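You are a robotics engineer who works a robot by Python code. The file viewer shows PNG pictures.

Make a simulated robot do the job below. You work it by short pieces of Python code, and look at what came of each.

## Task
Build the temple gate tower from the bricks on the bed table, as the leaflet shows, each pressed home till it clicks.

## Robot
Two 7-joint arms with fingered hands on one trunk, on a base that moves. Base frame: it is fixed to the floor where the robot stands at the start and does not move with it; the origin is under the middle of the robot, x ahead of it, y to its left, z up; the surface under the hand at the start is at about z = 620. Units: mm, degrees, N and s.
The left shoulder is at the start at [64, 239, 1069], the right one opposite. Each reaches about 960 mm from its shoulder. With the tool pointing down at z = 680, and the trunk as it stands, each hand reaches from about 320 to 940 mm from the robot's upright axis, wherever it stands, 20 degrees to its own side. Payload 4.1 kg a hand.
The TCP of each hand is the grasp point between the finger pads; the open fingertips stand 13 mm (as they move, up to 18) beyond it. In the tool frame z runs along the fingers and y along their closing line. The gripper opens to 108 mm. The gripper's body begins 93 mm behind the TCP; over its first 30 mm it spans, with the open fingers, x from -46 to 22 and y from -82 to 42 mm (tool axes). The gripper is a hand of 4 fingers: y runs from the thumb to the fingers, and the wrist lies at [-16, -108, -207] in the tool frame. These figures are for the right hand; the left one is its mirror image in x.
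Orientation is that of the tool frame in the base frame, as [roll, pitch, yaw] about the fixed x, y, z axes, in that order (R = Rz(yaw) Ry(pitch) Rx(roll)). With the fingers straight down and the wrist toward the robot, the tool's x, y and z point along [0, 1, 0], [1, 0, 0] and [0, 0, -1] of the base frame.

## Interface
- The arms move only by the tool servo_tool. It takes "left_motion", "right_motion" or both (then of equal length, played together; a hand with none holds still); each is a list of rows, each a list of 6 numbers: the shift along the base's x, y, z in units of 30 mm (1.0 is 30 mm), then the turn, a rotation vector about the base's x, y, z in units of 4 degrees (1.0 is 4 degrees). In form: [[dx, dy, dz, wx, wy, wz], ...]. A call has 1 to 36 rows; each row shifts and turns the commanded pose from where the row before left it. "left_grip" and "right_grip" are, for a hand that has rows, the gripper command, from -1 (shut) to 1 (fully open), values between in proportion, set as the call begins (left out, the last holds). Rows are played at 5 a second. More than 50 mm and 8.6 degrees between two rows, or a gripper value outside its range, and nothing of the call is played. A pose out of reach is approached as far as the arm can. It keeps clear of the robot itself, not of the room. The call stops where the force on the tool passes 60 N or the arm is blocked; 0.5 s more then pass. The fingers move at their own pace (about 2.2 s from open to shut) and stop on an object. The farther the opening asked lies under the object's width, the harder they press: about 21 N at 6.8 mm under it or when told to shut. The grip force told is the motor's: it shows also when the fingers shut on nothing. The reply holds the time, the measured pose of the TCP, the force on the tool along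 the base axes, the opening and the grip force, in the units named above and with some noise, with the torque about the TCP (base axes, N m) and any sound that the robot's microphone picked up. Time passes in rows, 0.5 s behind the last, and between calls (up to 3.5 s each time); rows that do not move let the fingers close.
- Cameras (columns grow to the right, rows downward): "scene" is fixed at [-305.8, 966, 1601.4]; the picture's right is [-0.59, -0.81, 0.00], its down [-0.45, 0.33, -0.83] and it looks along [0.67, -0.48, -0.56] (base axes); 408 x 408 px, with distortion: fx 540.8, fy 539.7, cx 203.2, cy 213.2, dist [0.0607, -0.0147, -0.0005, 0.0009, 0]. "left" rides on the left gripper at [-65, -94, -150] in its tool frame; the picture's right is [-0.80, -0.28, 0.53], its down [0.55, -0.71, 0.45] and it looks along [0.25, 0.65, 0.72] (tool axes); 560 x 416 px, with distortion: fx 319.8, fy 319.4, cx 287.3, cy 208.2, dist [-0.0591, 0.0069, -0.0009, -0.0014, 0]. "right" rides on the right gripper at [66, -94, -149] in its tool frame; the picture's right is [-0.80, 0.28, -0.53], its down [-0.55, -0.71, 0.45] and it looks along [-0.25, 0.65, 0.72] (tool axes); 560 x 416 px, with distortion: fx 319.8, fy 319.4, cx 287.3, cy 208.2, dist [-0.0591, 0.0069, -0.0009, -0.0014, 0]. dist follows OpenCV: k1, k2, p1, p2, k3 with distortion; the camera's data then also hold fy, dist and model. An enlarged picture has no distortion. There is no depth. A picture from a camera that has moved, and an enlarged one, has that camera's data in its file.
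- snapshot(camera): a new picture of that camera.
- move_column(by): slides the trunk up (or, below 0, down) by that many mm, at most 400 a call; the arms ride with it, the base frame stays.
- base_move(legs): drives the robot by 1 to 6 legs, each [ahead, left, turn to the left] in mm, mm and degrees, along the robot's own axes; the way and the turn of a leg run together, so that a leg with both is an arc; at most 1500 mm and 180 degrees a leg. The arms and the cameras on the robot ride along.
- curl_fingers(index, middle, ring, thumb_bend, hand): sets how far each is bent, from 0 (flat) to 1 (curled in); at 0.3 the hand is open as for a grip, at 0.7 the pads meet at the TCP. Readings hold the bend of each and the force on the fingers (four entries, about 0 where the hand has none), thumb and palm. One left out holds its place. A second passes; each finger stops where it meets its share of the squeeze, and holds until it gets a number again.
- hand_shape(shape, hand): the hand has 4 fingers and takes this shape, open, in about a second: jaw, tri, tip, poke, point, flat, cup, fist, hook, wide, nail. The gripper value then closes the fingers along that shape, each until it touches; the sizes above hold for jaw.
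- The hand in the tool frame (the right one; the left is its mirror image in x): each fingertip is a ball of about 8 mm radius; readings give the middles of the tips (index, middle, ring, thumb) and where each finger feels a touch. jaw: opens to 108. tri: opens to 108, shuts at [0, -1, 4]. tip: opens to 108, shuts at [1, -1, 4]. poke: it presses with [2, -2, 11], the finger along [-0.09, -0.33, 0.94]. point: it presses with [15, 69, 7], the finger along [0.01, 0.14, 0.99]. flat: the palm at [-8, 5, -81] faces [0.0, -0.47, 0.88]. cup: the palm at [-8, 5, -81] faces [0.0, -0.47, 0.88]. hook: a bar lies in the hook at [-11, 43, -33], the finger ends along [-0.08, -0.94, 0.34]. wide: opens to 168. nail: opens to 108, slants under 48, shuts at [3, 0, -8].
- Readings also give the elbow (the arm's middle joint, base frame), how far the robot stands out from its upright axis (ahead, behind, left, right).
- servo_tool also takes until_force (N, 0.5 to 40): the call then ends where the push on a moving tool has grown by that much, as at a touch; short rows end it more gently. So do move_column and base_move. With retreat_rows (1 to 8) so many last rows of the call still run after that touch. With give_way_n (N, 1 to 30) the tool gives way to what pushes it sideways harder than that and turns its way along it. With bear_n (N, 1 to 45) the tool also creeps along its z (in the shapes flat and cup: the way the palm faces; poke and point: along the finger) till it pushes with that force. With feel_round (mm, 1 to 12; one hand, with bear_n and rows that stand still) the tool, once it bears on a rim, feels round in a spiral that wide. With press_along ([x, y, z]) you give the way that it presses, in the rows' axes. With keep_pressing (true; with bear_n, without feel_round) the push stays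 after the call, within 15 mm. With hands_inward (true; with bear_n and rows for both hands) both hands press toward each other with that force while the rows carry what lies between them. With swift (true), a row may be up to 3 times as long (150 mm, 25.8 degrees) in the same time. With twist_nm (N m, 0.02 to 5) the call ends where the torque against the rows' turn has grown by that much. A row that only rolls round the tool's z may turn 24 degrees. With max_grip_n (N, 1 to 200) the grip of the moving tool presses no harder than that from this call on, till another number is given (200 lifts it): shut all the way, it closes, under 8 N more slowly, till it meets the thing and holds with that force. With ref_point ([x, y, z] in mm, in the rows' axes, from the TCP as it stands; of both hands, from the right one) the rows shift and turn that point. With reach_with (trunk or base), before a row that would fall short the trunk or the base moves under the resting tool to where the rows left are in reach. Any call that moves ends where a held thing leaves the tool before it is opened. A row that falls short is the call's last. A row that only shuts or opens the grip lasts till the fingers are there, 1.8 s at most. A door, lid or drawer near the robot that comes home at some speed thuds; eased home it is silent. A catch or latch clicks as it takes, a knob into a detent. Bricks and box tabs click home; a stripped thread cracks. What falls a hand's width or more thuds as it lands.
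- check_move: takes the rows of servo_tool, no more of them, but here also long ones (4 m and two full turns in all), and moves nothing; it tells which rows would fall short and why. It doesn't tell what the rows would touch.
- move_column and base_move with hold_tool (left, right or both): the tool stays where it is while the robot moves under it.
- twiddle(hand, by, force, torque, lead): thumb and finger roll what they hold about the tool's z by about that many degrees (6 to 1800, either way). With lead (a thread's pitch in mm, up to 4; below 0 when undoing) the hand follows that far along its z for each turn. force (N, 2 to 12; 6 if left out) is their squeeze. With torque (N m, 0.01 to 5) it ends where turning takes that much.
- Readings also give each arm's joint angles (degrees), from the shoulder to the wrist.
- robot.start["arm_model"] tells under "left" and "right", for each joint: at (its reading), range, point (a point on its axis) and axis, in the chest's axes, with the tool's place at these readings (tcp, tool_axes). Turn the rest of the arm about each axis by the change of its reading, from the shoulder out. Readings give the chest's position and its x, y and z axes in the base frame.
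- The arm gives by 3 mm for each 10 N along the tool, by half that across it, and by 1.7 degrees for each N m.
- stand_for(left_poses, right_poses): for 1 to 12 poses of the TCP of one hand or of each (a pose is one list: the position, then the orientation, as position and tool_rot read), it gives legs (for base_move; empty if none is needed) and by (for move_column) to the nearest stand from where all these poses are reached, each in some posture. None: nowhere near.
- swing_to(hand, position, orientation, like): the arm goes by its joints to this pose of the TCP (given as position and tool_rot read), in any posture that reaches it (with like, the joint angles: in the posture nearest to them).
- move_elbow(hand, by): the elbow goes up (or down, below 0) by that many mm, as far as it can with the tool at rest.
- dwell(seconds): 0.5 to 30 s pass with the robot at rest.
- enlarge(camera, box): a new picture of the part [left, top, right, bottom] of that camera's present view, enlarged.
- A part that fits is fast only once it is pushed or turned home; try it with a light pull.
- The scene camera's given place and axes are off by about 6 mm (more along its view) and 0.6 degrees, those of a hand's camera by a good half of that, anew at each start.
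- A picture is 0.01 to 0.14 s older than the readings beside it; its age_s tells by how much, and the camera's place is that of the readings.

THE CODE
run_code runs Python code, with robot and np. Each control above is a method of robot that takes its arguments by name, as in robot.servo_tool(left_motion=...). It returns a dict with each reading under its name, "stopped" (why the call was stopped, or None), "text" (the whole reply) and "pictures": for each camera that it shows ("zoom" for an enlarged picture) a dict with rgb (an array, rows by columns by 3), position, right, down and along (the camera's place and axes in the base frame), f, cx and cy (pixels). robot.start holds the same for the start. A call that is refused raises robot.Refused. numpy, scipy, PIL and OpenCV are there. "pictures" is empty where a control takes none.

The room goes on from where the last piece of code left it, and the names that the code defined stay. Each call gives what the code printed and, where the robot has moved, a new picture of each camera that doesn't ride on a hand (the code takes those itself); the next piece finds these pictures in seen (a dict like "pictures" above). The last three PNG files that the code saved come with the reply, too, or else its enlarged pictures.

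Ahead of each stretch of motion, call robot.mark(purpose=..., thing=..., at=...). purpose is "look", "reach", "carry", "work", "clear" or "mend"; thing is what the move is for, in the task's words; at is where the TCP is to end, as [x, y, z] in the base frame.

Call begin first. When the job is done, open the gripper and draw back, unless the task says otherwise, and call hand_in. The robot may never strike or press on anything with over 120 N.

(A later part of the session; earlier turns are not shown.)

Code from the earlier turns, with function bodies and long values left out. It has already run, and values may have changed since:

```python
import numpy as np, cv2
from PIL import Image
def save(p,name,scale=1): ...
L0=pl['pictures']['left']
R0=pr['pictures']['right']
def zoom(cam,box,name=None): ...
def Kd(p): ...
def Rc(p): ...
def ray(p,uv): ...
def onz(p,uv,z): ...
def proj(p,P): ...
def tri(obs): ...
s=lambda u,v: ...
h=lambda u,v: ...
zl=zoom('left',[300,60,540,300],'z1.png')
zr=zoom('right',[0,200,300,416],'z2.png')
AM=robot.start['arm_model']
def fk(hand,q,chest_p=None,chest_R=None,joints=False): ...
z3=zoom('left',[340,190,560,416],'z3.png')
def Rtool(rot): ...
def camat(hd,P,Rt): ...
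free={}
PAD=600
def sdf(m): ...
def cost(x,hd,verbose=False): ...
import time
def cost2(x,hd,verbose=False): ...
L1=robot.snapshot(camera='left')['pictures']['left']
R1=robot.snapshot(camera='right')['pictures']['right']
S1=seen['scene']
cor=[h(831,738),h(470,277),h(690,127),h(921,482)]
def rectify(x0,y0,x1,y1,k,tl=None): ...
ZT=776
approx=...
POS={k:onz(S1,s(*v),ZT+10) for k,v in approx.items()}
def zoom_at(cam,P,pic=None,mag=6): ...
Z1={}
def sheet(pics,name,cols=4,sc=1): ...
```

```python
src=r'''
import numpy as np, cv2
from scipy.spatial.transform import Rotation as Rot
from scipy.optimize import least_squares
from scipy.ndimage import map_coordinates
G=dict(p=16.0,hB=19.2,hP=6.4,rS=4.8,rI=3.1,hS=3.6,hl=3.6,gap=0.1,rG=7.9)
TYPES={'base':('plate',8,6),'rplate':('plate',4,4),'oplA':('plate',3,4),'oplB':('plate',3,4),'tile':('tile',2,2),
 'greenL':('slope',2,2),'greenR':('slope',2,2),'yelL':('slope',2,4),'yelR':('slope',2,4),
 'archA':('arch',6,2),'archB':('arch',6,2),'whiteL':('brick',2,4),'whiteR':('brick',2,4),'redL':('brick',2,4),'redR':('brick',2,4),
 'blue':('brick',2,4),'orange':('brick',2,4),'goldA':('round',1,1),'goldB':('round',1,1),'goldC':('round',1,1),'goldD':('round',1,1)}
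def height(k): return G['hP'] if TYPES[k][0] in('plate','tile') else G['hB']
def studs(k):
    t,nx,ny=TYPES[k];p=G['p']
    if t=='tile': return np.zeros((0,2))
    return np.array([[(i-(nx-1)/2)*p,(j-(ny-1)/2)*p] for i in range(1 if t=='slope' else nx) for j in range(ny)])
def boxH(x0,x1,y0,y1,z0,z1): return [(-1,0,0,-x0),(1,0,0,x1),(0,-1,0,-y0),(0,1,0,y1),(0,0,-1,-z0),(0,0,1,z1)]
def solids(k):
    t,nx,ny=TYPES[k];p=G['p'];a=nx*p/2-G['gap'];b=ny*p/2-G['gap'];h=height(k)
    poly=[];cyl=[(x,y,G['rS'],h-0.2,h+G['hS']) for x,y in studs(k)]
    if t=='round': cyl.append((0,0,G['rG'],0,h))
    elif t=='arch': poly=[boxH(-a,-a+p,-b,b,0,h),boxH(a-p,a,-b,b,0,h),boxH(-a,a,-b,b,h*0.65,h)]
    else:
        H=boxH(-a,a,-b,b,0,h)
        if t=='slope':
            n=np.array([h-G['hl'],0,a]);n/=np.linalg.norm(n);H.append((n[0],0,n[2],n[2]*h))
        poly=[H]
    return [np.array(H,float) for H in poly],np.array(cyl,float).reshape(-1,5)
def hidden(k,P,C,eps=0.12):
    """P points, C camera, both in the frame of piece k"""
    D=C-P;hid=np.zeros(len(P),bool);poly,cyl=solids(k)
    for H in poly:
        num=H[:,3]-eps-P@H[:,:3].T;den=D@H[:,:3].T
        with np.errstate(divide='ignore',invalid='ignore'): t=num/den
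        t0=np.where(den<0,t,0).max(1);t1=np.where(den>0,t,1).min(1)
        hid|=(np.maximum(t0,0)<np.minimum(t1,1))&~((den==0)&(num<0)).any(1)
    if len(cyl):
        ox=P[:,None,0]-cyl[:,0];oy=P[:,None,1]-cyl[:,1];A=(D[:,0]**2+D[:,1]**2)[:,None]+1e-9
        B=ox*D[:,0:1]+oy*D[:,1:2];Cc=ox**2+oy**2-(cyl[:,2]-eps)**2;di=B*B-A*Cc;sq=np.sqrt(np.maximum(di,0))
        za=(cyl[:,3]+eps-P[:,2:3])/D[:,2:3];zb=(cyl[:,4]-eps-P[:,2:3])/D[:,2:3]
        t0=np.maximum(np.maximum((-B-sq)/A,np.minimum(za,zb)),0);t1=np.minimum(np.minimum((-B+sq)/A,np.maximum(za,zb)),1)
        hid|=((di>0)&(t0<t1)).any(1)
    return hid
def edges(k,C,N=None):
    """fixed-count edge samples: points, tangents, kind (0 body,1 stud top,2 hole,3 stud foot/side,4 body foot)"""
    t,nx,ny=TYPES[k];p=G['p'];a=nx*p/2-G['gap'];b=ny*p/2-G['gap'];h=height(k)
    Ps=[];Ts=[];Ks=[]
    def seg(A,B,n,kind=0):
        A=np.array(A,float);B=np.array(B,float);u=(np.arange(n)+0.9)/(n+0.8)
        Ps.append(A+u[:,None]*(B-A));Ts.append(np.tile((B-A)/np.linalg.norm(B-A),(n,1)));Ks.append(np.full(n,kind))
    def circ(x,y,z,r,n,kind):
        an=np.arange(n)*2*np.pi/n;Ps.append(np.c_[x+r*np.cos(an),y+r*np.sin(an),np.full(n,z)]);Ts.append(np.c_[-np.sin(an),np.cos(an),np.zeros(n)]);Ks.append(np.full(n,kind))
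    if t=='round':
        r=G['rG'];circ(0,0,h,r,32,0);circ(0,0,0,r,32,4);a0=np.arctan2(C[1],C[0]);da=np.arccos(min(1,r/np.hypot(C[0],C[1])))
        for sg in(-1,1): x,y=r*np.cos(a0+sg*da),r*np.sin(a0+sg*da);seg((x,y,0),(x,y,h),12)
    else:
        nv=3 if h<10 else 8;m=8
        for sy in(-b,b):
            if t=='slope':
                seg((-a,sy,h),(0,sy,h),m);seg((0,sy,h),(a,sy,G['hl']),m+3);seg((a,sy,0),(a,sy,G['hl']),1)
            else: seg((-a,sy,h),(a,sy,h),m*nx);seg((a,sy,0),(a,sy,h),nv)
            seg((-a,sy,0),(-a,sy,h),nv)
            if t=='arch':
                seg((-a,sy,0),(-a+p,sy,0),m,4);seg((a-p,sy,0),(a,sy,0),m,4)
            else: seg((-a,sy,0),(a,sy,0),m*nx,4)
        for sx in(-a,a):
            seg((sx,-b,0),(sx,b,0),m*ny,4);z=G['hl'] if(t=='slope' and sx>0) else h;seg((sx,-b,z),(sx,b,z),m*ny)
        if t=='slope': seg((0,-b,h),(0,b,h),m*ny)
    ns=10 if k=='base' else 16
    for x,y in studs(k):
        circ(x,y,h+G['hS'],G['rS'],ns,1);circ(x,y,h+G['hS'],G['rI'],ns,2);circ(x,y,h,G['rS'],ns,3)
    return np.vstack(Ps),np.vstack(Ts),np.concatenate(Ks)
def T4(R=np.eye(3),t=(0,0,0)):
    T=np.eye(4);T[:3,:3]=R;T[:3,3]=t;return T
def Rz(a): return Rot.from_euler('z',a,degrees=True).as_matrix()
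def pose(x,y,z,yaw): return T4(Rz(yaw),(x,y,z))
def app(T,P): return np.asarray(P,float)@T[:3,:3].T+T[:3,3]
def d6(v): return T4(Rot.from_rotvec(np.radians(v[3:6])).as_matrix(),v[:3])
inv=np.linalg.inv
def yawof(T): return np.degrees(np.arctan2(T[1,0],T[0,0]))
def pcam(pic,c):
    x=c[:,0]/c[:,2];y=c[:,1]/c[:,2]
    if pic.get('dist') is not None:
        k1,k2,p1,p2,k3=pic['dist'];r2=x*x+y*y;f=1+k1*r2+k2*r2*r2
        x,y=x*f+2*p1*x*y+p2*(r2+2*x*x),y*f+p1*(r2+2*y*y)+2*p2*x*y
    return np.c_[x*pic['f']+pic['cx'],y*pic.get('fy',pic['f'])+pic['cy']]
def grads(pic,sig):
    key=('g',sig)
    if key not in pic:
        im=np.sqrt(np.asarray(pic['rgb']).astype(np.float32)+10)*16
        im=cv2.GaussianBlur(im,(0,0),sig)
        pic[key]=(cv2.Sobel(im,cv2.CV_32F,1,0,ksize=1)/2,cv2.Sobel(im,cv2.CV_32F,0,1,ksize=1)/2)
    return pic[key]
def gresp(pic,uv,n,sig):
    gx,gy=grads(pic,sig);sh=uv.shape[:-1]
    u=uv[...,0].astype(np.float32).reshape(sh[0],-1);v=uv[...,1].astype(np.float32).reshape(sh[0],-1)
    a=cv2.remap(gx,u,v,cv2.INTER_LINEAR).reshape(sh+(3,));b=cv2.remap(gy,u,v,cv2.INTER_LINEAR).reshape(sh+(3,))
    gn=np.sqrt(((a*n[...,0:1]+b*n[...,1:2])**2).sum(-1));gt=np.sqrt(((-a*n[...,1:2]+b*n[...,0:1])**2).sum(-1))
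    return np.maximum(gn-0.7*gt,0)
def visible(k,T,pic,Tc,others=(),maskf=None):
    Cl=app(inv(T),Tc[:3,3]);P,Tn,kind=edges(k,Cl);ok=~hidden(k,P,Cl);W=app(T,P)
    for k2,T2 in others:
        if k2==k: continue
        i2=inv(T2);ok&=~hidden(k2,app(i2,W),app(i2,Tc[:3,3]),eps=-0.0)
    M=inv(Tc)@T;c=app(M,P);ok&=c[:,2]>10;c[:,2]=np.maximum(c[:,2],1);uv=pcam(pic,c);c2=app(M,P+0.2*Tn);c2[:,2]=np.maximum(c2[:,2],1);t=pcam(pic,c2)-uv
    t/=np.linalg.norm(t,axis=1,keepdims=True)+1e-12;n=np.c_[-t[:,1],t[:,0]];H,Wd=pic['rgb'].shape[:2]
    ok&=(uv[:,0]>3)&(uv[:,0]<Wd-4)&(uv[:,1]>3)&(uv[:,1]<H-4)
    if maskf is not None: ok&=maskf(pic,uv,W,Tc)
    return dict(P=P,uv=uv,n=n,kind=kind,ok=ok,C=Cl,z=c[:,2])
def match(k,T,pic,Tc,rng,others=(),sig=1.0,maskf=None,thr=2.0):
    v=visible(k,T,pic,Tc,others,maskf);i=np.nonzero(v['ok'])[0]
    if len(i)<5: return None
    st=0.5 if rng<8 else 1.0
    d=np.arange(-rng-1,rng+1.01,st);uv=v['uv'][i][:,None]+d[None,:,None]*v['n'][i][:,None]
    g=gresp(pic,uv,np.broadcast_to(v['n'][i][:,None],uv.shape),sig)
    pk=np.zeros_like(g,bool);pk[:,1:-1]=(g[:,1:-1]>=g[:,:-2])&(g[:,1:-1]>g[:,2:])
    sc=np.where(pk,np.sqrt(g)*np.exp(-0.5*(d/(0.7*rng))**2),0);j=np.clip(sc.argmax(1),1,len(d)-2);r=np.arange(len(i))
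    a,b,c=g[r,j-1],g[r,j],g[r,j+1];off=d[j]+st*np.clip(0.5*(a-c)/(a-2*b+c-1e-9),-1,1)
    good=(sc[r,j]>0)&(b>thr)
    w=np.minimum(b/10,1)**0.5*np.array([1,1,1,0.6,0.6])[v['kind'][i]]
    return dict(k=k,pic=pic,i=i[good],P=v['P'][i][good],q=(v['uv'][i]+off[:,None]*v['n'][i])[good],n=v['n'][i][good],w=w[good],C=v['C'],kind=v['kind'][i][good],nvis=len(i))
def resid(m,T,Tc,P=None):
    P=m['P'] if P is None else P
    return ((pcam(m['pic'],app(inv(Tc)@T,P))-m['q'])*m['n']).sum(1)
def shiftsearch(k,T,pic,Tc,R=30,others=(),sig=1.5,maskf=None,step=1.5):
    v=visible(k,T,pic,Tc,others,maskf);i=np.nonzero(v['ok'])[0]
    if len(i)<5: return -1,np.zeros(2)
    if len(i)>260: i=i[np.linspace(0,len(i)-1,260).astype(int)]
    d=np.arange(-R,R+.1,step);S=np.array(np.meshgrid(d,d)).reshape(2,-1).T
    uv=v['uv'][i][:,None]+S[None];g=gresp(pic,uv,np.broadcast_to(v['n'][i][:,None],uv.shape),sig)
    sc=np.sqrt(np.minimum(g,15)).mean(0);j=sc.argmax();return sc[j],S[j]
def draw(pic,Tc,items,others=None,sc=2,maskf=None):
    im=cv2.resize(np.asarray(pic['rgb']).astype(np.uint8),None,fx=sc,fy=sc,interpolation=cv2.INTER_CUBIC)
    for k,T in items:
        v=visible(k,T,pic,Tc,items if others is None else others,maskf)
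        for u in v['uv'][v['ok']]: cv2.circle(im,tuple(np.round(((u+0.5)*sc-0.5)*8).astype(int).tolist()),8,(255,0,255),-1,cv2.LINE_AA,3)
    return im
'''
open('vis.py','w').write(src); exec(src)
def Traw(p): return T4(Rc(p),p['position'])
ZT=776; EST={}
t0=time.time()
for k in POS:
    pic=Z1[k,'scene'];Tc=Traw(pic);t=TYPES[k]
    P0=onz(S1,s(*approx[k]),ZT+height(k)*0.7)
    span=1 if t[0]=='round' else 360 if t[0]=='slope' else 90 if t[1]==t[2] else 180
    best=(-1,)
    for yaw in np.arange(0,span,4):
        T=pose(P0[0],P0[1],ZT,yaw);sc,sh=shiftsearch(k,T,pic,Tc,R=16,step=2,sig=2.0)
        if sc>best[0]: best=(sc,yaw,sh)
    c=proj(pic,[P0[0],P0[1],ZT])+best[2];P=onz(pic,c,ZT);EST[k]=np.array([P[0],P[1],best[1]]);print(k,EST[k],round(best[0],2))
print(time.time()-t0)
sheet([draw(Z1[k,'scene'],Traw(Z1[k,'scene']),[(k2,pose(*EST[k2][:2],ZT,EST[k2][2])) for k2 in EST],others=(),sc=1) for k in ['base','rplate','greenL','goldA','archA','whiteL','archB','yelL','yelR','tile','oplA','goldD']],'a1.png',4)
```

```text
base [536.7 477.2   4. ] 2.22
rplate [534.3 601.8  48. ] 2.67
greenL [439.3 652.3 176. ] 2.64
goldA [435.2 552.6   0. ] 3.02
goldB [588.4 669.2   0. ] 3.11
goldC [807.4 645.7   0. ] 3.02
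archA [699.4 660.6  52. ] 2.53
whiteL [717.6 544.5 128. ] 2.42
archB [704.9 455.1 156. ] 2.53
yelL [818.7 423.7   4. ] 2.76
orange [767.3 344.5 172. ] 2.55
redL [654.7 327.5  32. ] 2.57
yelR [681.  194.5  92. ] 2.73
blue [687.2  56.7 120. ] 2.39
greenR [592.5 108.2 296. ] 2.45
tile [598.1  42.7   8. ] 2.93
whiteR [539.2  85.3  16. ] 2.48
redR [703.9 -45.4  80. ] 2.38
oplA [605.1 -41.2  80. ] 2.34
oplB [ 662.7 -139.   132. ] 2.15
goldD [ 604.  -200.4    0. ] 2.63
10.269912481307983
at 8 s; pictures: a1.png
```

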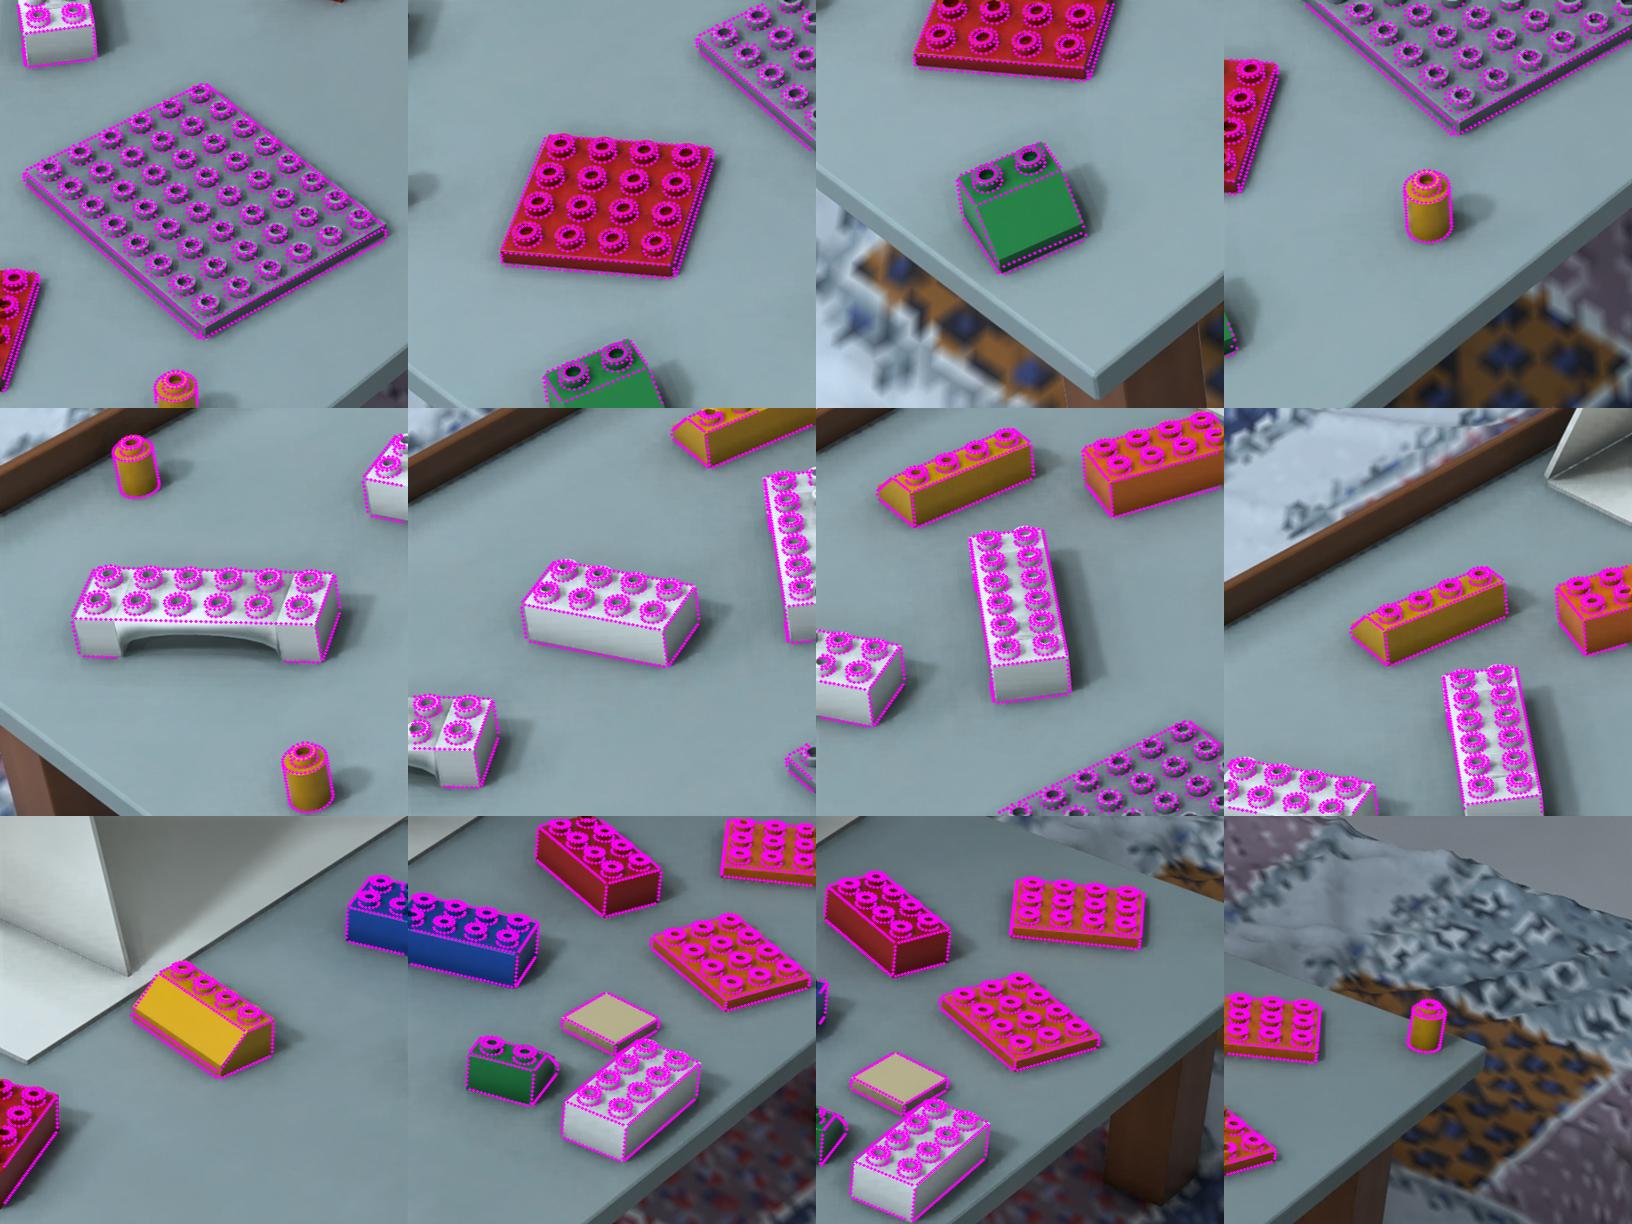

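```python
src2=r'''
def solve(V,factors,iters=5,fixed=(),cov=False):
    """V: dict name->vector. factors: (names, fun, robust scale or None)"""
    names=[n for n in V if n not in fixed and any(n in f[0] for f in factors)];ofs={};N=0
    for n in names: ofs[n]=N;N+=len(V[n])
    for it in range(iters):
        A=np.eye(N)*1e-6;b=np.zeros(N)
        for ns,fun,rob in factors:
            args=[V[n].astype(float).copy() for n in ns];r=fun(*args);J=[];idx=[]
            for a,n in zip(args,ns):
                if n not in ofs: continue
                for j in range(len(a)):
                    a[j]+=1e-3;J.append((fun(*args)-r)/1e-3);a[j]-=1e-3;idx.append(ofs[n]+j)
            if not idx: continue
            J=np.array(J).T
            w=np.ones(len(r)) if rob is None else rob[1]/(1+(r/rob[0])**2)
            A[np.ix_(idx,idx)]+=J.T@(J*w[:,None]);b[idx]+=J.T@(w*r)
        dx=-np.linalg.solve(A,b)
        for n in names: V[n]=V[n]+dx[ofs[n]:ofs[n]+len(V[n])]
        if np.abs(dx).max()<0.01: break
    if cov:
        sd=np.sqrt(np.diag(np.linalg.inv(A)));return {n:sd[ofs[n]:ofs[n]+len(V[n])] for n in names}
def prior(n,mu,sd):
    mu=np.array(mu,float);sd=np.array(sd,float);return((n,),lambda v:(v-mu)/sd,None)
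def rob(m,scale=0.8,neff=25,sd=0.5):
    w=m['w']**2;return(scale,w*min(1,neff/w.sum())/sd**2)
'''
open('vis.py','a').write(src2); exec(src2)
def openmask(hd):
    def f(pic,uv,W,Tc):
        u=(uv[:,0]-pic['cx'])/pic['f']*319.8+287.3; v=(uv[:,1]-pic['cy'])/pic['f']*319.8+208.2
        return map_coordinates(free[hd],[v+PAD,u+PAD],order=1,mode='nearest')>10
    return f
views=[] # (shot,cam,pic,keys)
for (k,cam),pic in Z1.items(): views.append(('1'+cam,cam,pic,[k]))
views+= [('0left','left',zl,['base','rplate','whiteL','archB','yelL','orange','redL']),('0left','left',z3,['base','rplate','goldA']),('0right','right',zr,['yelR','blue','greenR','tile'])]
GK=['p','hB','hP','rS','rI','hS','hl','gap','rG']
V={'c_scene':np.zeros(6),'c_left':np.zeros(6),'c_right':np.zeros(6),'zt':np.array([776.]),'G':np.array([G[k] for k in GK])}
for k in EST: V[k]=EST[k].copy()
for sh,cam,_,_ in views: V['n'+sh]=np.zeros(6)
def Tcam(cam,pic,sh=None): return Traw(pic)@d6(V['c_'+cam])@(d6(V['n'+sh]) if sh else np.eye(4))
def Tp(k): return pose(V[k][0],V[k][1],V['zt'][0],V[k][2])
for sh,cam,pic,ks in views:
    if cam=='scene': continue
    for k in ks:
        sc,d=shiftsearch(k,Tp(k),pic,Tcam(cam,pic),R=70*pic['f']/1900+10,step=2,sig=2.0,maskf=openmask(cam))
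        print(sh,k,round(sc,2),d/pic['f']*320)
```

```text
1left base 2.48 [ 5.6 -3.1]
1left rplate 2.89 [ 6.5 -3.6]
1left greenL 2.46 [ 3.4 -8. ]
1left goldA 3.06 [ 6.3 -3.3]
1left archB 2.68 [ 5.  -3.2]
1left yelL 2.54 [ 3.4 -3.7]
1right yelL 2.88 [-5.6 -0.1]
1left orange 2.79 [ 3.  -4.2]
1right orange 2.94 [-6.3 -0.8]
1left redL 2.62 [ 2.6 -3.9]
1right redL -1 [0. 0.]
1left yelR 1.14 [-0.4 13.4]
1right yelR 3.13 [-9.6 -0.4]
1left blue 1.85 [-1.7 -6.4]
1right blue 2.15 [-12.5   0.5]
1left greenR -1 [0. 0.]
1right greenR 2.47 [-12.9  -0.8]
1left tile 3.05 [-0.7 -6.4]
1right tile 3.47 [-13.7   0.2]
1left whiteR -1 [0. 0.]
1left redR 2.02 [-3. -7.]
1right redR 2.52 [-13.6   1.5]
1left oplA 2.62 [-2.3 -6.7]
1right oplA 2.75 [-13.6   1.4]
1left oplB 2.4 [-3.6 -8. ]
1right oplB 2.07 [-12.9  10.2]
1left goldD 2.72 [-4.2 -8.3]
0left base 1.65 [-0.8  5.3]
0left rplate 2.03 [1.6 1.6]
0left whiteL 1.77 [1.6 4.1]
0left archB 1.73 [0.4 6.5]
0left yelL 2.38 [-0.8  6.5]
0left orange 1.85 [-2.   6.5]
0left redL 1.92 [-4.5  9. ]
0left base 1.68 [-1.2  4.7]
0left rplate 2.02 [1.1 1.1]
0left goldA 2.36 [-4.7 -0. ]
0right yelR 2.7 [-16.4   0.8]
0right blue 1.56 [-17.5   0.8]
0right greenR 1.47 [-17.5  -1.5]
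0right tile 2.02 [-17.5   2. ]
at 8 s; pictures: none, as the robot has not moved
```

```python
bad={('1left','greenL'),('1left','yelR'),('1right','oplB'),('1right','redL'),('1left','greenR'),('1left','whiteR')}
F=[]
for sh,cam,pic,ks in views:
    for k in ks:
        if (sh,k) in bad: continue
        if cam=='scene': d=np.zeros(2)
        else:
            sc,d=shiftsearch(k,Tp(k),pic,Tcam(cam,pic),R=130*pic['f']/1900+10,step=2,sig=2.0,maskf=openmask(cam))
            if sc<2.2: continue
        Pl=np.array([[0,0,height(k)*0.9]]);q=pcam(pic,app(inv(Tcam(cam,pic))@Tp(k),Pl))[0]+d
        def f(c,n,zt,x,pic=pic,q=q,Pl=Pl,Tr=Traw(pic)):
            return (pcam(pic,app(inv(Tr@d6(c)@d6(n))@pose(x[0],x[1],zt[0],x[2]),Pl))[0]-q)/3
        F.append((('c_'+cam,'n'+sh,'zt',k),f,(2,1)))
PR=[prior('c_scene',np.zeros(6),[5,5,10,.6,.6,.6]),prior('c_left',np.zeros(6),[3,3,5,.35,.35,.35]),prior('c_right',np.zeros(6),[3,3,5,.35,.35,.35])]
PN=[prior('n'+sh,np.zeros(6),[.3,.3,.3,.05,.05,.05] if 'scene' not in sh else [.01]*3+[.001]*3) for sh in set(v[0] for v in views)]
np.set_printoptions(precision=2)
solve(V,F+PR+PN+[prior(k,V[k],[100,100,1]) for k in EST],iters=30)
for n in ('c_scene','c_left','c_right','zt','base','tile'): print(n,V[n])
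print([ (f[0][1],f[0][3],np.round(f[1](*[V[n] for n in f[0]])*3).tolist()) for f in F if 'scene' not in f[0][1]])
```

```text
c_scene [-1.11 -0.05  4.86 -0.48 -0.3   0.71]
c_left [-0.27 -1.15 -0.34  0.05 -0.13  0.14]
c_right [ 3.71 -1.74  1.57  0.05  0.23 -0.09]
zt [763.81]
base [543.45 484.14   4.  ]
tile [596.16  56.14   8.  ]
[('n1left', 'base', [-1.0, -0.0]), ('n1left', 'rplate', [0.0, 1.0]), ('n1left', 'goldA', [0.0, -1.0]), ('n1left', 'archB', [-0.0, -0.0]), ('n1left', 'yelL', [0.0, 1.0]), ('n1right', 'yelL', [-0.0, -2.0]), ('n1left', 'orange', [-0.0, -1.0]), ('n1right', 'orange', [0.0, 1.0]), ('n1left', 'redL', [0.0, -1.0]), ('n1right', 'yelR', [-1.0, 0.0]), ('n1right', 'greenR', [0.0, 1.0]), ('n1left', 'tile', [-2.0, 0.0]), ('n1right', 'tile', [1.0, 0.0]), ('n1right', 'redR', [0.0, -0.0]), ('n1left', 'oplA', [1.0, -1.0]), ('n1right', 'oplA', [-0.0, 0.0]), ('n1left', 'oplB', [-0.0, 1.0]), ('n1left', 'goldD', [-0.0, 0.0]), ('n0left', 'yelL', [0.0, 1.0]), ('n0left', 'goldA', [1.0, 0.0]), ('n0right', 'yelR', [2.0, -1.0]), ('n0right', 'greenR', [0.0, 0.0]), ('n0right', 'tile', [-1.0, -2.0])]
at 8 s; pictures: none, as the robot has not moved
```

```python
G0=np.array([G[k] for k in GK])
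def setG(g):
    for k,v in zip(GK,g): G[k]=float(v)
def build(rng,sig,withG=False):
    F=[];M=[]
    items=[(k,Tp(k)) for k in EST]
    for sh,cam,pic,ks in views:
        for k in ks:
            if sh=='1left' and k in('yelR','greenR','whiteR','blue','redR'): continue
            near=[(k2,T2) for k2,T2 in items if np.linalg.norm(T2[:2,3]-Tp(k)[:2,3])<110]
            m=match(k,Tp(k),pic,Tcam(cam,pic,sh),rng,near,sig,None if cam=='scene' else openmask(cam))
            if m is None or len(m['P'])<20: continue
            M.append((sh,cam,k,m))
            # linear dependence of the points on G
            g0=V['G'].copy();dP=[]
            if withG:
                for j in range(len(GK)):
                    g=g0.copy();g[j]+=0.01;setG(g);dP.append((edges(k,m['C'])[0][m['i']]-m['P'])/0.01)
                setG(g0);dP=np.array(dP)
            def f(c,n,zt,x,g=None,m=m,Tr=Traw(pic),dP=dP,g0=g0):
                P=m['P'] if g is None else m['P']+np.tensordot(g-g0,dP,1)
                return resid(m,pose(x[0],x[1],zt[0],x[2]),Tr@d6(c)@d6(n),P)
            F.append((('c_'+cam,'n'+sh,'zt',k)+(('G',) if withG else ()),f,rob(m,scale=max(0.7,rng/4))))
    return F,M
t0=time.time()
for rng_,sig,wg in ((6,1.5,0),(4,1.2,1),(3,1.0,1),(2.5,0.8,1),(2,0.8,1)):
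    F,M=build(rng_,sig,wg)
    sd=solve(V,F+PR+PN+[prior('G',G0,[1,1,1,1,1,1,1,.3,1])]+[prior(k,V[k],[100,100,20 if 'gold' not in k else .01]) for k in EST],iters=4,cov=True); setG(V['G'])
    print(rng_,V['zt'],V['G'],np.median(np.abs(np.concatenate([f[1](*[V[n] for n in f[0]]) for f in F]))))
for n in V: print(n,V[n],sd.get(n))
print(time.time()-t0)
sheet([draw(pic,Tcam(cam,pic,sh),[(k,Tp(k)) for k in ks],sc=1.5) for sh,cam,pic,ks in views if (cam,ks[0]) in(('left','archB'),('left','yelL'),('scene','greenL'),('right','greenR'))],'a1.png',2)
```

```text
6 [762.4] [16.  19.2  6.4  4.8  3.1  3.6  3.6  0.1  7.9] 0.8544805080813644
4 [763.16] [16.04 18.71  5.87  4.61  2.83  4.23  5.94  0.23  7.54] 0.39746724081450424
3 [763.16] [16.05 18.65  5.84  4.63  2.82  4.28  6.41  0.24  7.56] 0.3276936295257546
2.5 [763.11] [16.05 18.63  5.83  4.64  2.82  4.28  6.42  0.24  7.57] 0.30186516002756647
2 [763.08] [16.05 18.61  5.82  4.64  2.82  4.29  6.41  0.24  7.58] 0.3025303062462397
c_scene [-7.56  0.39  3.09 -0.48 -0.05  0.83] [2.01 1.32 2.99 0.02 0.08 0.05]
c_left [ 0.69 -2.25 -0.98 -0.04 -0.22  0.3 ] [1.83 0.69 2.15 0.06 0.05 0.09]
c_right [ 6.29 -1.43  0.71  0.01  0.16  0.16] [1.03 1.19 2.66 0.09 0.09 0.08]
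zt [763.08] [2.42]
G [16.05 18.61  5.82  4.64  2.82  4.29  6.41  0.24  7.58] [0.02 0.07 0.07 0.02 0.01 0.03 0.12 0.02 0.03]
base [544.36 484.74   4.52] [1.11 1.15 0.11]
rplate [545.1  610.03  46.25] [1.15 1.16 0.14]
greenL [450.4  661.02 175.93] [1.22 1.21 0.3 ]
goldA [443.27 561.27   0.  ] [1.17 1.2  0.01]
goldB [600.07 677.12   0.  ] [1.18 1.15 0.01]
goldC [821.11 651.56   0.  ] [1.17 1.14 0.01]
archA [712.12 667.18  50.63] [1.17 1.13 0.18]
whiteL [727.8  550.32 125.94] [1.11 1.11 0.23]
archB [713.21 461.9  156.43] [1.08 1.12 0.12]
yelL [825.66 430.15   1.42] [1.1  1.13 0.15]
orange [773.35 351.6  171.58] [1.09 1.14 0.13]
redL [658.85 335.15  30.92] [1.09 1.15 0.15]
yelR [682.32 203.32  92.07] [1.13 1.2  0.14]
blue [684.41  69.22 117.63] [1.22 1.29 0.16]
greenR [592.52 120.26 299.37] [1.19 1.27 0.21]
tile [595.65  56.14   6.64] [1.24 1.31 0.18]
whiteR [537.31  97.59  15.04] [1.22 1.31 0.23]
redR [698.4  -31.06  80.01] [1.3  1.37 0.17]
oplA [599.93 -26.66  78.61] [1.31 1.38 0.16]
oplB [ 655.67 -121.63  132.64] [1.4  1.45 0.15]
goldD [ 595.4  -181.62    0.  ] [1.47 1.52 0.01]
n1scene [-0.  0.  0. -0. -0.  0.] [0.01 0.01 0.01 0.   0.   0.  ]
n1left [-0.06 -0.04 -0.02  0.02 -0.    0.01] [0.29 0.3  0.28 0.04 0.04 0.04]
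n1right [ 0.16  0.18 -0.01  0.   -0.   -0.08] [0.28 0.28 0.29 0.04 0.04 0.04]
n0left [ 0.06  0.01  0.02 -0.02 -0.   -0.  ] [0.29 0.3  0.28 0.04 0.04 0.04]
n0right [-0.1  -0.19  0.01 -0.    0.    0.08] [0.28 0.28 0.29 0.04 0.04 0.04]
24.51679491996765
at 8 s; pictures: a1.png
```

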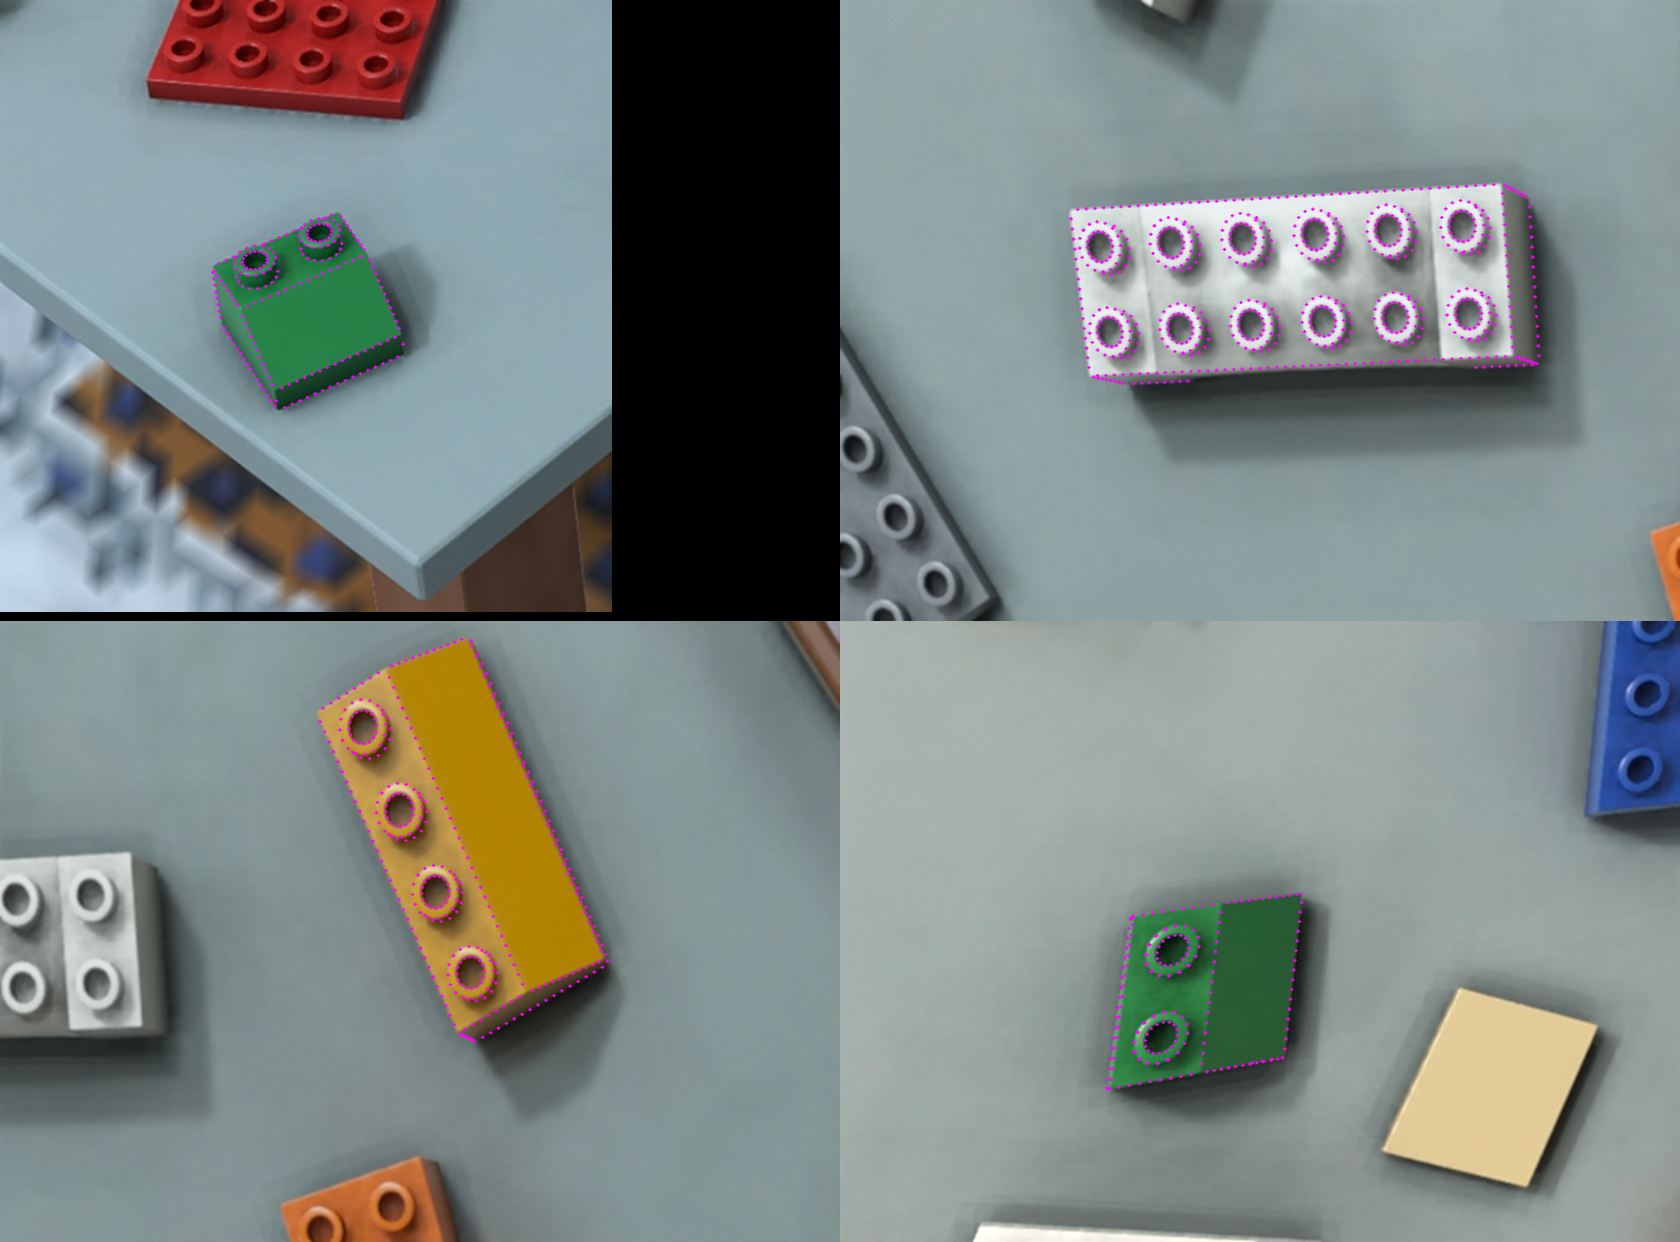

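```python
def corr(pic,cam):
    T=Tcam(cam,pic);q=dict(pic);q.update(position=T[:3,3],right=T[:3,0],down=T[:3,1],along=T[:3,2]);return q
za=zoom('scene',[190,200,408,408]); zb=zoom('scene',[300,300,408,408]); zc=zoom('scene',[0,280,250,408])
sheet([za,zb],'a1.png',2,2)
save(S1,'s1.png',2.5)
S1c=corr(S1,'scene');L0c=corr(L0,'left');L1c=corr(L1,'left');R1c=corr(R1,'right');R0c=corr(R0,'right')
ZT=V['zt'][0]
tc=onz(S1c,[s(318,890),s(874,440)],ZT);print(tc,np.degrees(np.arctan2(*(tc[0]-tc[1])[[1,0]]))-90)
print('board top',tri([(S1c,s(443,293)),(L1c,cor[1]),(R1c,h(107,419))]),tri([(S1c,[273,72]),(L1c,cor[0])]))
print('board bottom',onz(L1c,[cor[2],cor[3]],ZT+2))
print('foot',onz(R1c,[h(90,576),h(485,679)],ZT+1))
```

```text
[[ 375.87  673.7   763.08]
 [ 578.25 -203.26  763.08]] 12.994829360662024
board top (array([ 751.76,  290.54, 1030.24]), [array([-0.5,  0. ]), array([-0.7,  0.3]), array([0.9, 0.5])]) (array([ 846.26, -118.13, 1026.85]), [array([ 0.1, -0.1]), array([-0. , -0.3])])
board bottom [[899.41 323.73 765.08]
 [993.22 -88.67 765.08]]
foot [[ 713.    282.74  764.08]
 [ 805.2  -131.18  764.08]]
at 8 s; pictures: a1.png, s1.png
```

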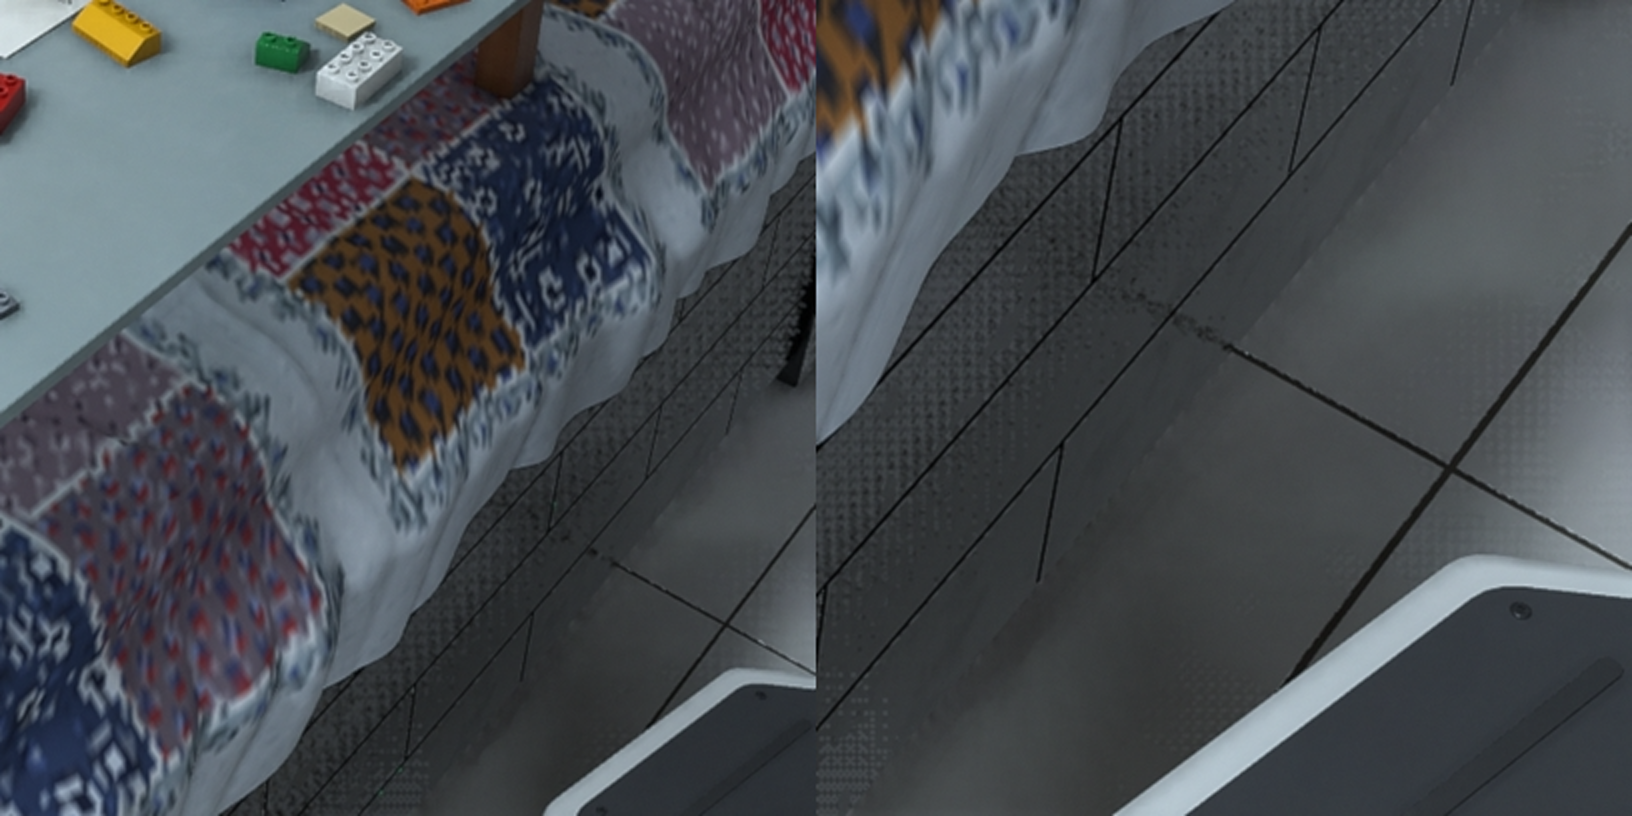

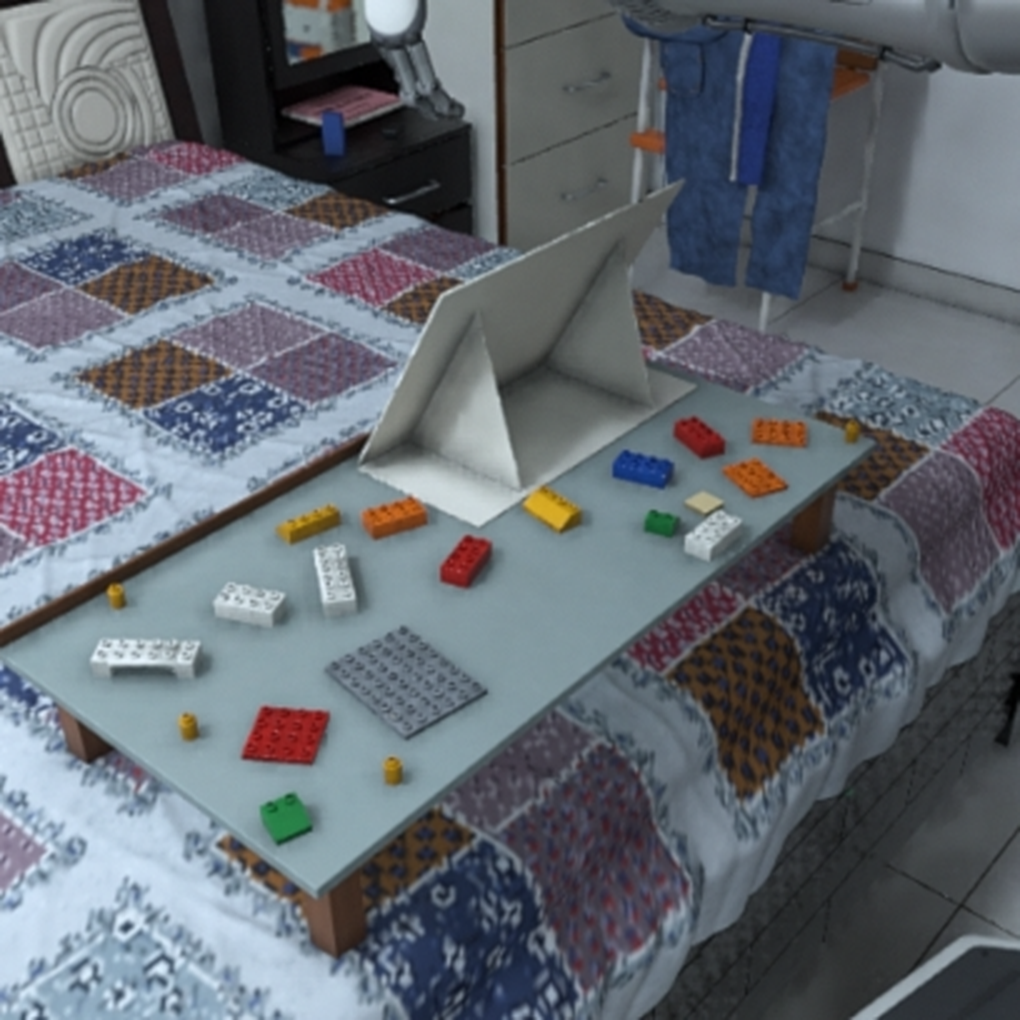

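```python
th=np.radians(13.0); nT=np.array([np.cos(th),np.sin(th),0]); tT=np.array([-np.sin(th),np.cos(th),0])
zac=corr(za,'scene'); zbc=corr(zb,'scene')
print('bed foot on floor n:',onz(zbc,[((1230-816)/2,345/2),((1040-816)/2,582/2),((1452-816)/2,87/2)],0)@nT)
print('bed post',onz(zac,[(790/2,387/2)],0))
for z in (200,250,300,350,400):
    print(z,'base corners',onz(zac,[(735/2,670/2),(548/2,805/2)],z).ravel())
for z in (300,350,400,450,500):
    print(z,'hem n from scene',onz(zac,[(400/2,640/2),(550/2,452/2),(630/2,385/2),(270/2,765/2),(765/2,235/2)],z)@nT, 'from left0',onz(corr(z3,'left'),[(420,385),(480,335),(530,300)],z)@nT,'left1',onz(L1c,[h(760,766),h(1000,672)],z)@tT)
print('table near edge n',tc@nT)
```

```text
bed foot on floor n: [433.29 431.84 428.86]
bed post [ 574.02 -671.46    0.  ]
200 base corners [ 277.95 -146.32  200.    281.69   77.94  200.  ]
250 base corners [ 257.32 -106.4   250.    260.92  109.84  250.  ]
300 base corners [236.69 -66.49 300.   240.16 141.74 300.  ]
350 base corners [216.06 -26.58 350.   219.39 173.64 350.  ]
400 base corners [195.42  13.34 400.   198.62 205.54 400.  ]
300 hem n from scene [431.13 443.32 429.88 441.47 429.18] from left0 [410.47 411.28 407.82] left1 [-1089.86 -1078.51]
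350 hem n from scene [411.71 423.44 410.51 421.66 409.84] from left0 [410.46 411.22 407.96] left1 [-1036.1  -1025.26]
400 hem n from scene [392.29 403.55 391.14 401.85 390.5 ] from left0 [410.45 411.16 408.11] left1 [-982.33 -972.01]
450 hem n from scene [372.88 383.67 371.77 382.03 371.16] from left0 [410.44 411.1  408.25] left1 [-928.57 -918.77]
500 hem n from scene [353.46 363.78 352.41 362.22 351.82] from left0 [410.43 411.05 408.4 ] left1 [-874.8  -865.52]
table near edge n [517.78 517.7 ]
at 8 s; pictures: none, as the robot has not moved
```

```python
def Rphi(phi,tilt_y=0,tilt_x=0):
    return Rz(phi)@np.array([[0,1,0],[1,0,0],[0,0,-1.]])@Rot.from_euler('yx',[tilt_y,tilt_x],degrees=True).as_matrix()
AX={hd:np.array(AM[hd]['axis'])/np.linalg.norm(AM[hd]['axis'],axis=1,keepdims=True) for hd in AM}
def skew(a): return np.array([[0,-a[2],a[1]],[a[2],0,-a[0]],[-a[1],a[0],0]])
SK={hd:[skew(a) for a in AX[hd]] for hd in AM}; PT={hd:np.array(AM[hd]['point']) for hd in AM}
def fkj(hd,q):
    m=AM[hd];R=np.eye(3);t=np.zeros(3);pts=np.zeros((7,3));ax=np.zeros((7,3))
    for i in range(7):
        p=PT[hd][i];pts[i]=R@p+t;ax[i]=R@AX[hd][i];a=np.radians(q[i]-m['at'][i]);K=SK[hd][i]
        Ri=np.eye(3)+np.sin(a)*K+(1-np.cos(a))*K@K;t=t+R@(p-Ri@p);R=R@Ri
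    return R@m['tcp']+t,R@np.array(m['tool_axes']).T,pts,ax
def ik(hd,P,R,q,it=60,null=0.15):
    rg=np.array(AM[hd]['range']);mid=rg.mean(1);hw=(rg[:,1]-rg[:,0])/2;q=np.array(q,float)
    for i in range(it):
        p,r,pts,ax=fkj(hd,q);e=np.r_[P-p,cv2.Rodrigues(R@r.T)[0].ravel()*200]
        J=np.vstack([np.cross(ax,p-pts).T,ax.T*200])*np.pi/180
        Ji=J.T@np.linalg.inv(J@J.T+0.05*np.eye(6));u=(q-mid)/hw;u[3]=max(u[3],0)
        dq=Ji@e+(np.eye(7)-Ji@J)@(-null*(i<it-5)*u**5*100);dq*=min(1,15/np.abs(dq).max());q=np.clip(q+dq,rg[:,0],rg[:,1])
    return q,np.linalg.norm(e),np.minimum(q-rg[:,0],rg[:,1]-q).min(),pts
ub=V['base'][2]; bp=V['base'][:2]
def P3(k,dz=14): return np.r_[V[k][:2],ZT+dz]
jobs={'right':[('tile',6.6),('whiteR',15),('redR',80),('oplA',-11.4),('oplB',42.6),('yelR',2),('blue',27.6),('greenR',29.4),('goldD',30),('base',ub),('base',ub+90)],
      'left':[('whiteL',-54),('redL',31),('archA',50.6),('archA',-39.4),('archB',-23.6),('goldA',-60),('goldB',-40),('goldC',10),('yelL',-88.6),('rplate',-44),('greenL',-94),('orange',-8.4),('orange',-98.4),('base',ub),('base',ub-90)]}
seeds={'left':[[30,60,20,90,70,-80,20],[60,40,-40,70,-70,70,-100],[60,50,40,70,60,-70,100]],'right':[[30,60,20,90,70,-80,20],[90,30,-60,78,-115,90,-112],[60,50,-40,70,-60,70,-20],[50,40,0,80,-90,80,0]]}
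def evalstand(n,t,head,zc,verbose=True):
    c=n*nT+t*tT+[0,0,zc];Rb=Rz(head)
    for hd in jobs:
        for k,phi in jobs[hd]:
            best=None
            for q in seeds[hd]:
                q,e,mg,pts=ik(hd,Rb.T@(P3(k)-c),Rb.T@Rphi(phi),q,40)
                sc=mg-e
                if best is None or sc>best[0]: best=(sc,q,e,mg,pts)
            print(hd,k,round(phi),'err',round(best[2]),'margin',round(best[3]),np.round(best[1]),'elbow',np.round(Rb@best[4][3]+c),'reach',round(np.linalg.norm(best[4][5]-best[4][1])))
evalstand(70,200,0,1130)
```

```text
right tile 7 err 0 margin 27 [  72.   57.  -85.  112. -137.   61. -100.] elbow [ 410. -266. 1122.] reach 416
right whiteR 15 err 0 margin 23 [  71.   55.  -83.  121. -141.   66. -100.] elbow [ 416. -256. 1107.] reach 373
right redR 80 err 0 margin 57 [ 59.  53. -71.  62. -57.  58. 103.] elbow [ 395. -267. 1049.] reach 618
right oplA -11 err 0 margin 26 [  71.   64.  -85.  113. -138.   67.  -89.] elbow [ 381. -299. 1133.] reach 413
right oplB 43 err 0 margin 39 [ 26.  54. -25. 105.  66. -65.  -8.] elbow [ 265. -318.  938.] reach 539
right yelR 2 err 0 margin 38 [  89.   31.  -98.   85. -126.   57.  -92.] elbow [ 490.  -88. 1157.] reach 534
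right blue 28 err 0 margin 38 [ 39.  38. -45. 106.  37. -70.  32.] elbow [ 350. -221.  911.] reach 516
right greenR 29 err 0 margin 33 [  77.   53.  -89.  108. -131.   46. -120.] elbow [ 432. -237. 1131.] reach 434
right goldD 30 err 0 margin 29 [ 12.  58. -15. 115.  59. -64.   3.] elbow [ 185. -348.  933.] reach 492
right base 5 err 0 margin 16 [ 71.  -7. -83.  81.  30. -90. 100.] elbow [430. 119. 989.] reach 608
right base 95 err 0 margin 27 [ 77.   4. -81.  55. -78.  46. 141.] elbow [ 468.   67. 1039.] reach 632
left whiteL -54 err 0 margin 46 [ 39.  48. -27.  82.  79. -69. -33.] elbow [338. 696. 962.] reach 627
left redL 31 err 0 margin 41 [  89.   39. -102.   93. -123.   73.  -65.] elbow [ 478.  554. 1175.] reach 499
left archA 51 err 0 margin 41 [  72.   66.  -90.   77. -123.   62.  -88.] elbow [ 372.  725. 1147.] reach 565
left archA -39 err 0 margin 48 [ 32.  53. -18.  80.  76. -67. -30.] elbow [296. 729. 962.] reach 634
left archB -24 err 0 margin 44 [ 32.  39. -28. 100.  41. -71.  16.] elbow [319. 654. 895.] reach 545
left goldA -60 err 0 margin 12 [ -7.  60.  -1. 132.  78. -70. -26.] elbow [ 83. 780. 939.] reach 410
left goldB -40 err 0 margin 42 [ 12.  56.  -3. 102.  74. -71. -25.] elbow [188. 761. 931.] reach 554
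left goldC 10 err 0 margin 52 [ 43.  40. -26.  66.  35. -63.  28.] elbow [372. 647. 948.] reach 658
left yelL -89 err 21 margin 13 [ 74.  22. -37.  15.  91. -82. -89.] elbow [ 474.  515. 1046.] reach 726
left rplate -44 err 0 margin 27 [  5.  57.  -4. 117.  71. -70. -17.] elbow [147. 765. 922.] reach 483
left greenL -94 err 0 margin 35 [  4.  76. -11. 109. 111. -78. -76.] elbow [ 138.  817. 1036.] reach 520
left orange -8 err 0 margin 44 [  81.   44.  -95.   71. -112.   39. -128.] elbow [ 463.  595. 1138.] reach 584
left orange -98 err 0 margin 32 [ 66.  25. -41.  44.  93. -83. -77.] elbow [ 468.  513. 1025.] reach 714
left base 5 err 0 margin 21 [  53.   74.  -68.  123. -140.   65. -102.] elbow [ 301.  774. 1103.] reach 366
left base -85 err 0 margin 29 [ 24.  58. -25. 115.  90. -75. -44.] elbow [248. 752. 954.] reach 499
at 8 s; pictures: none, as the robot has not moved
```

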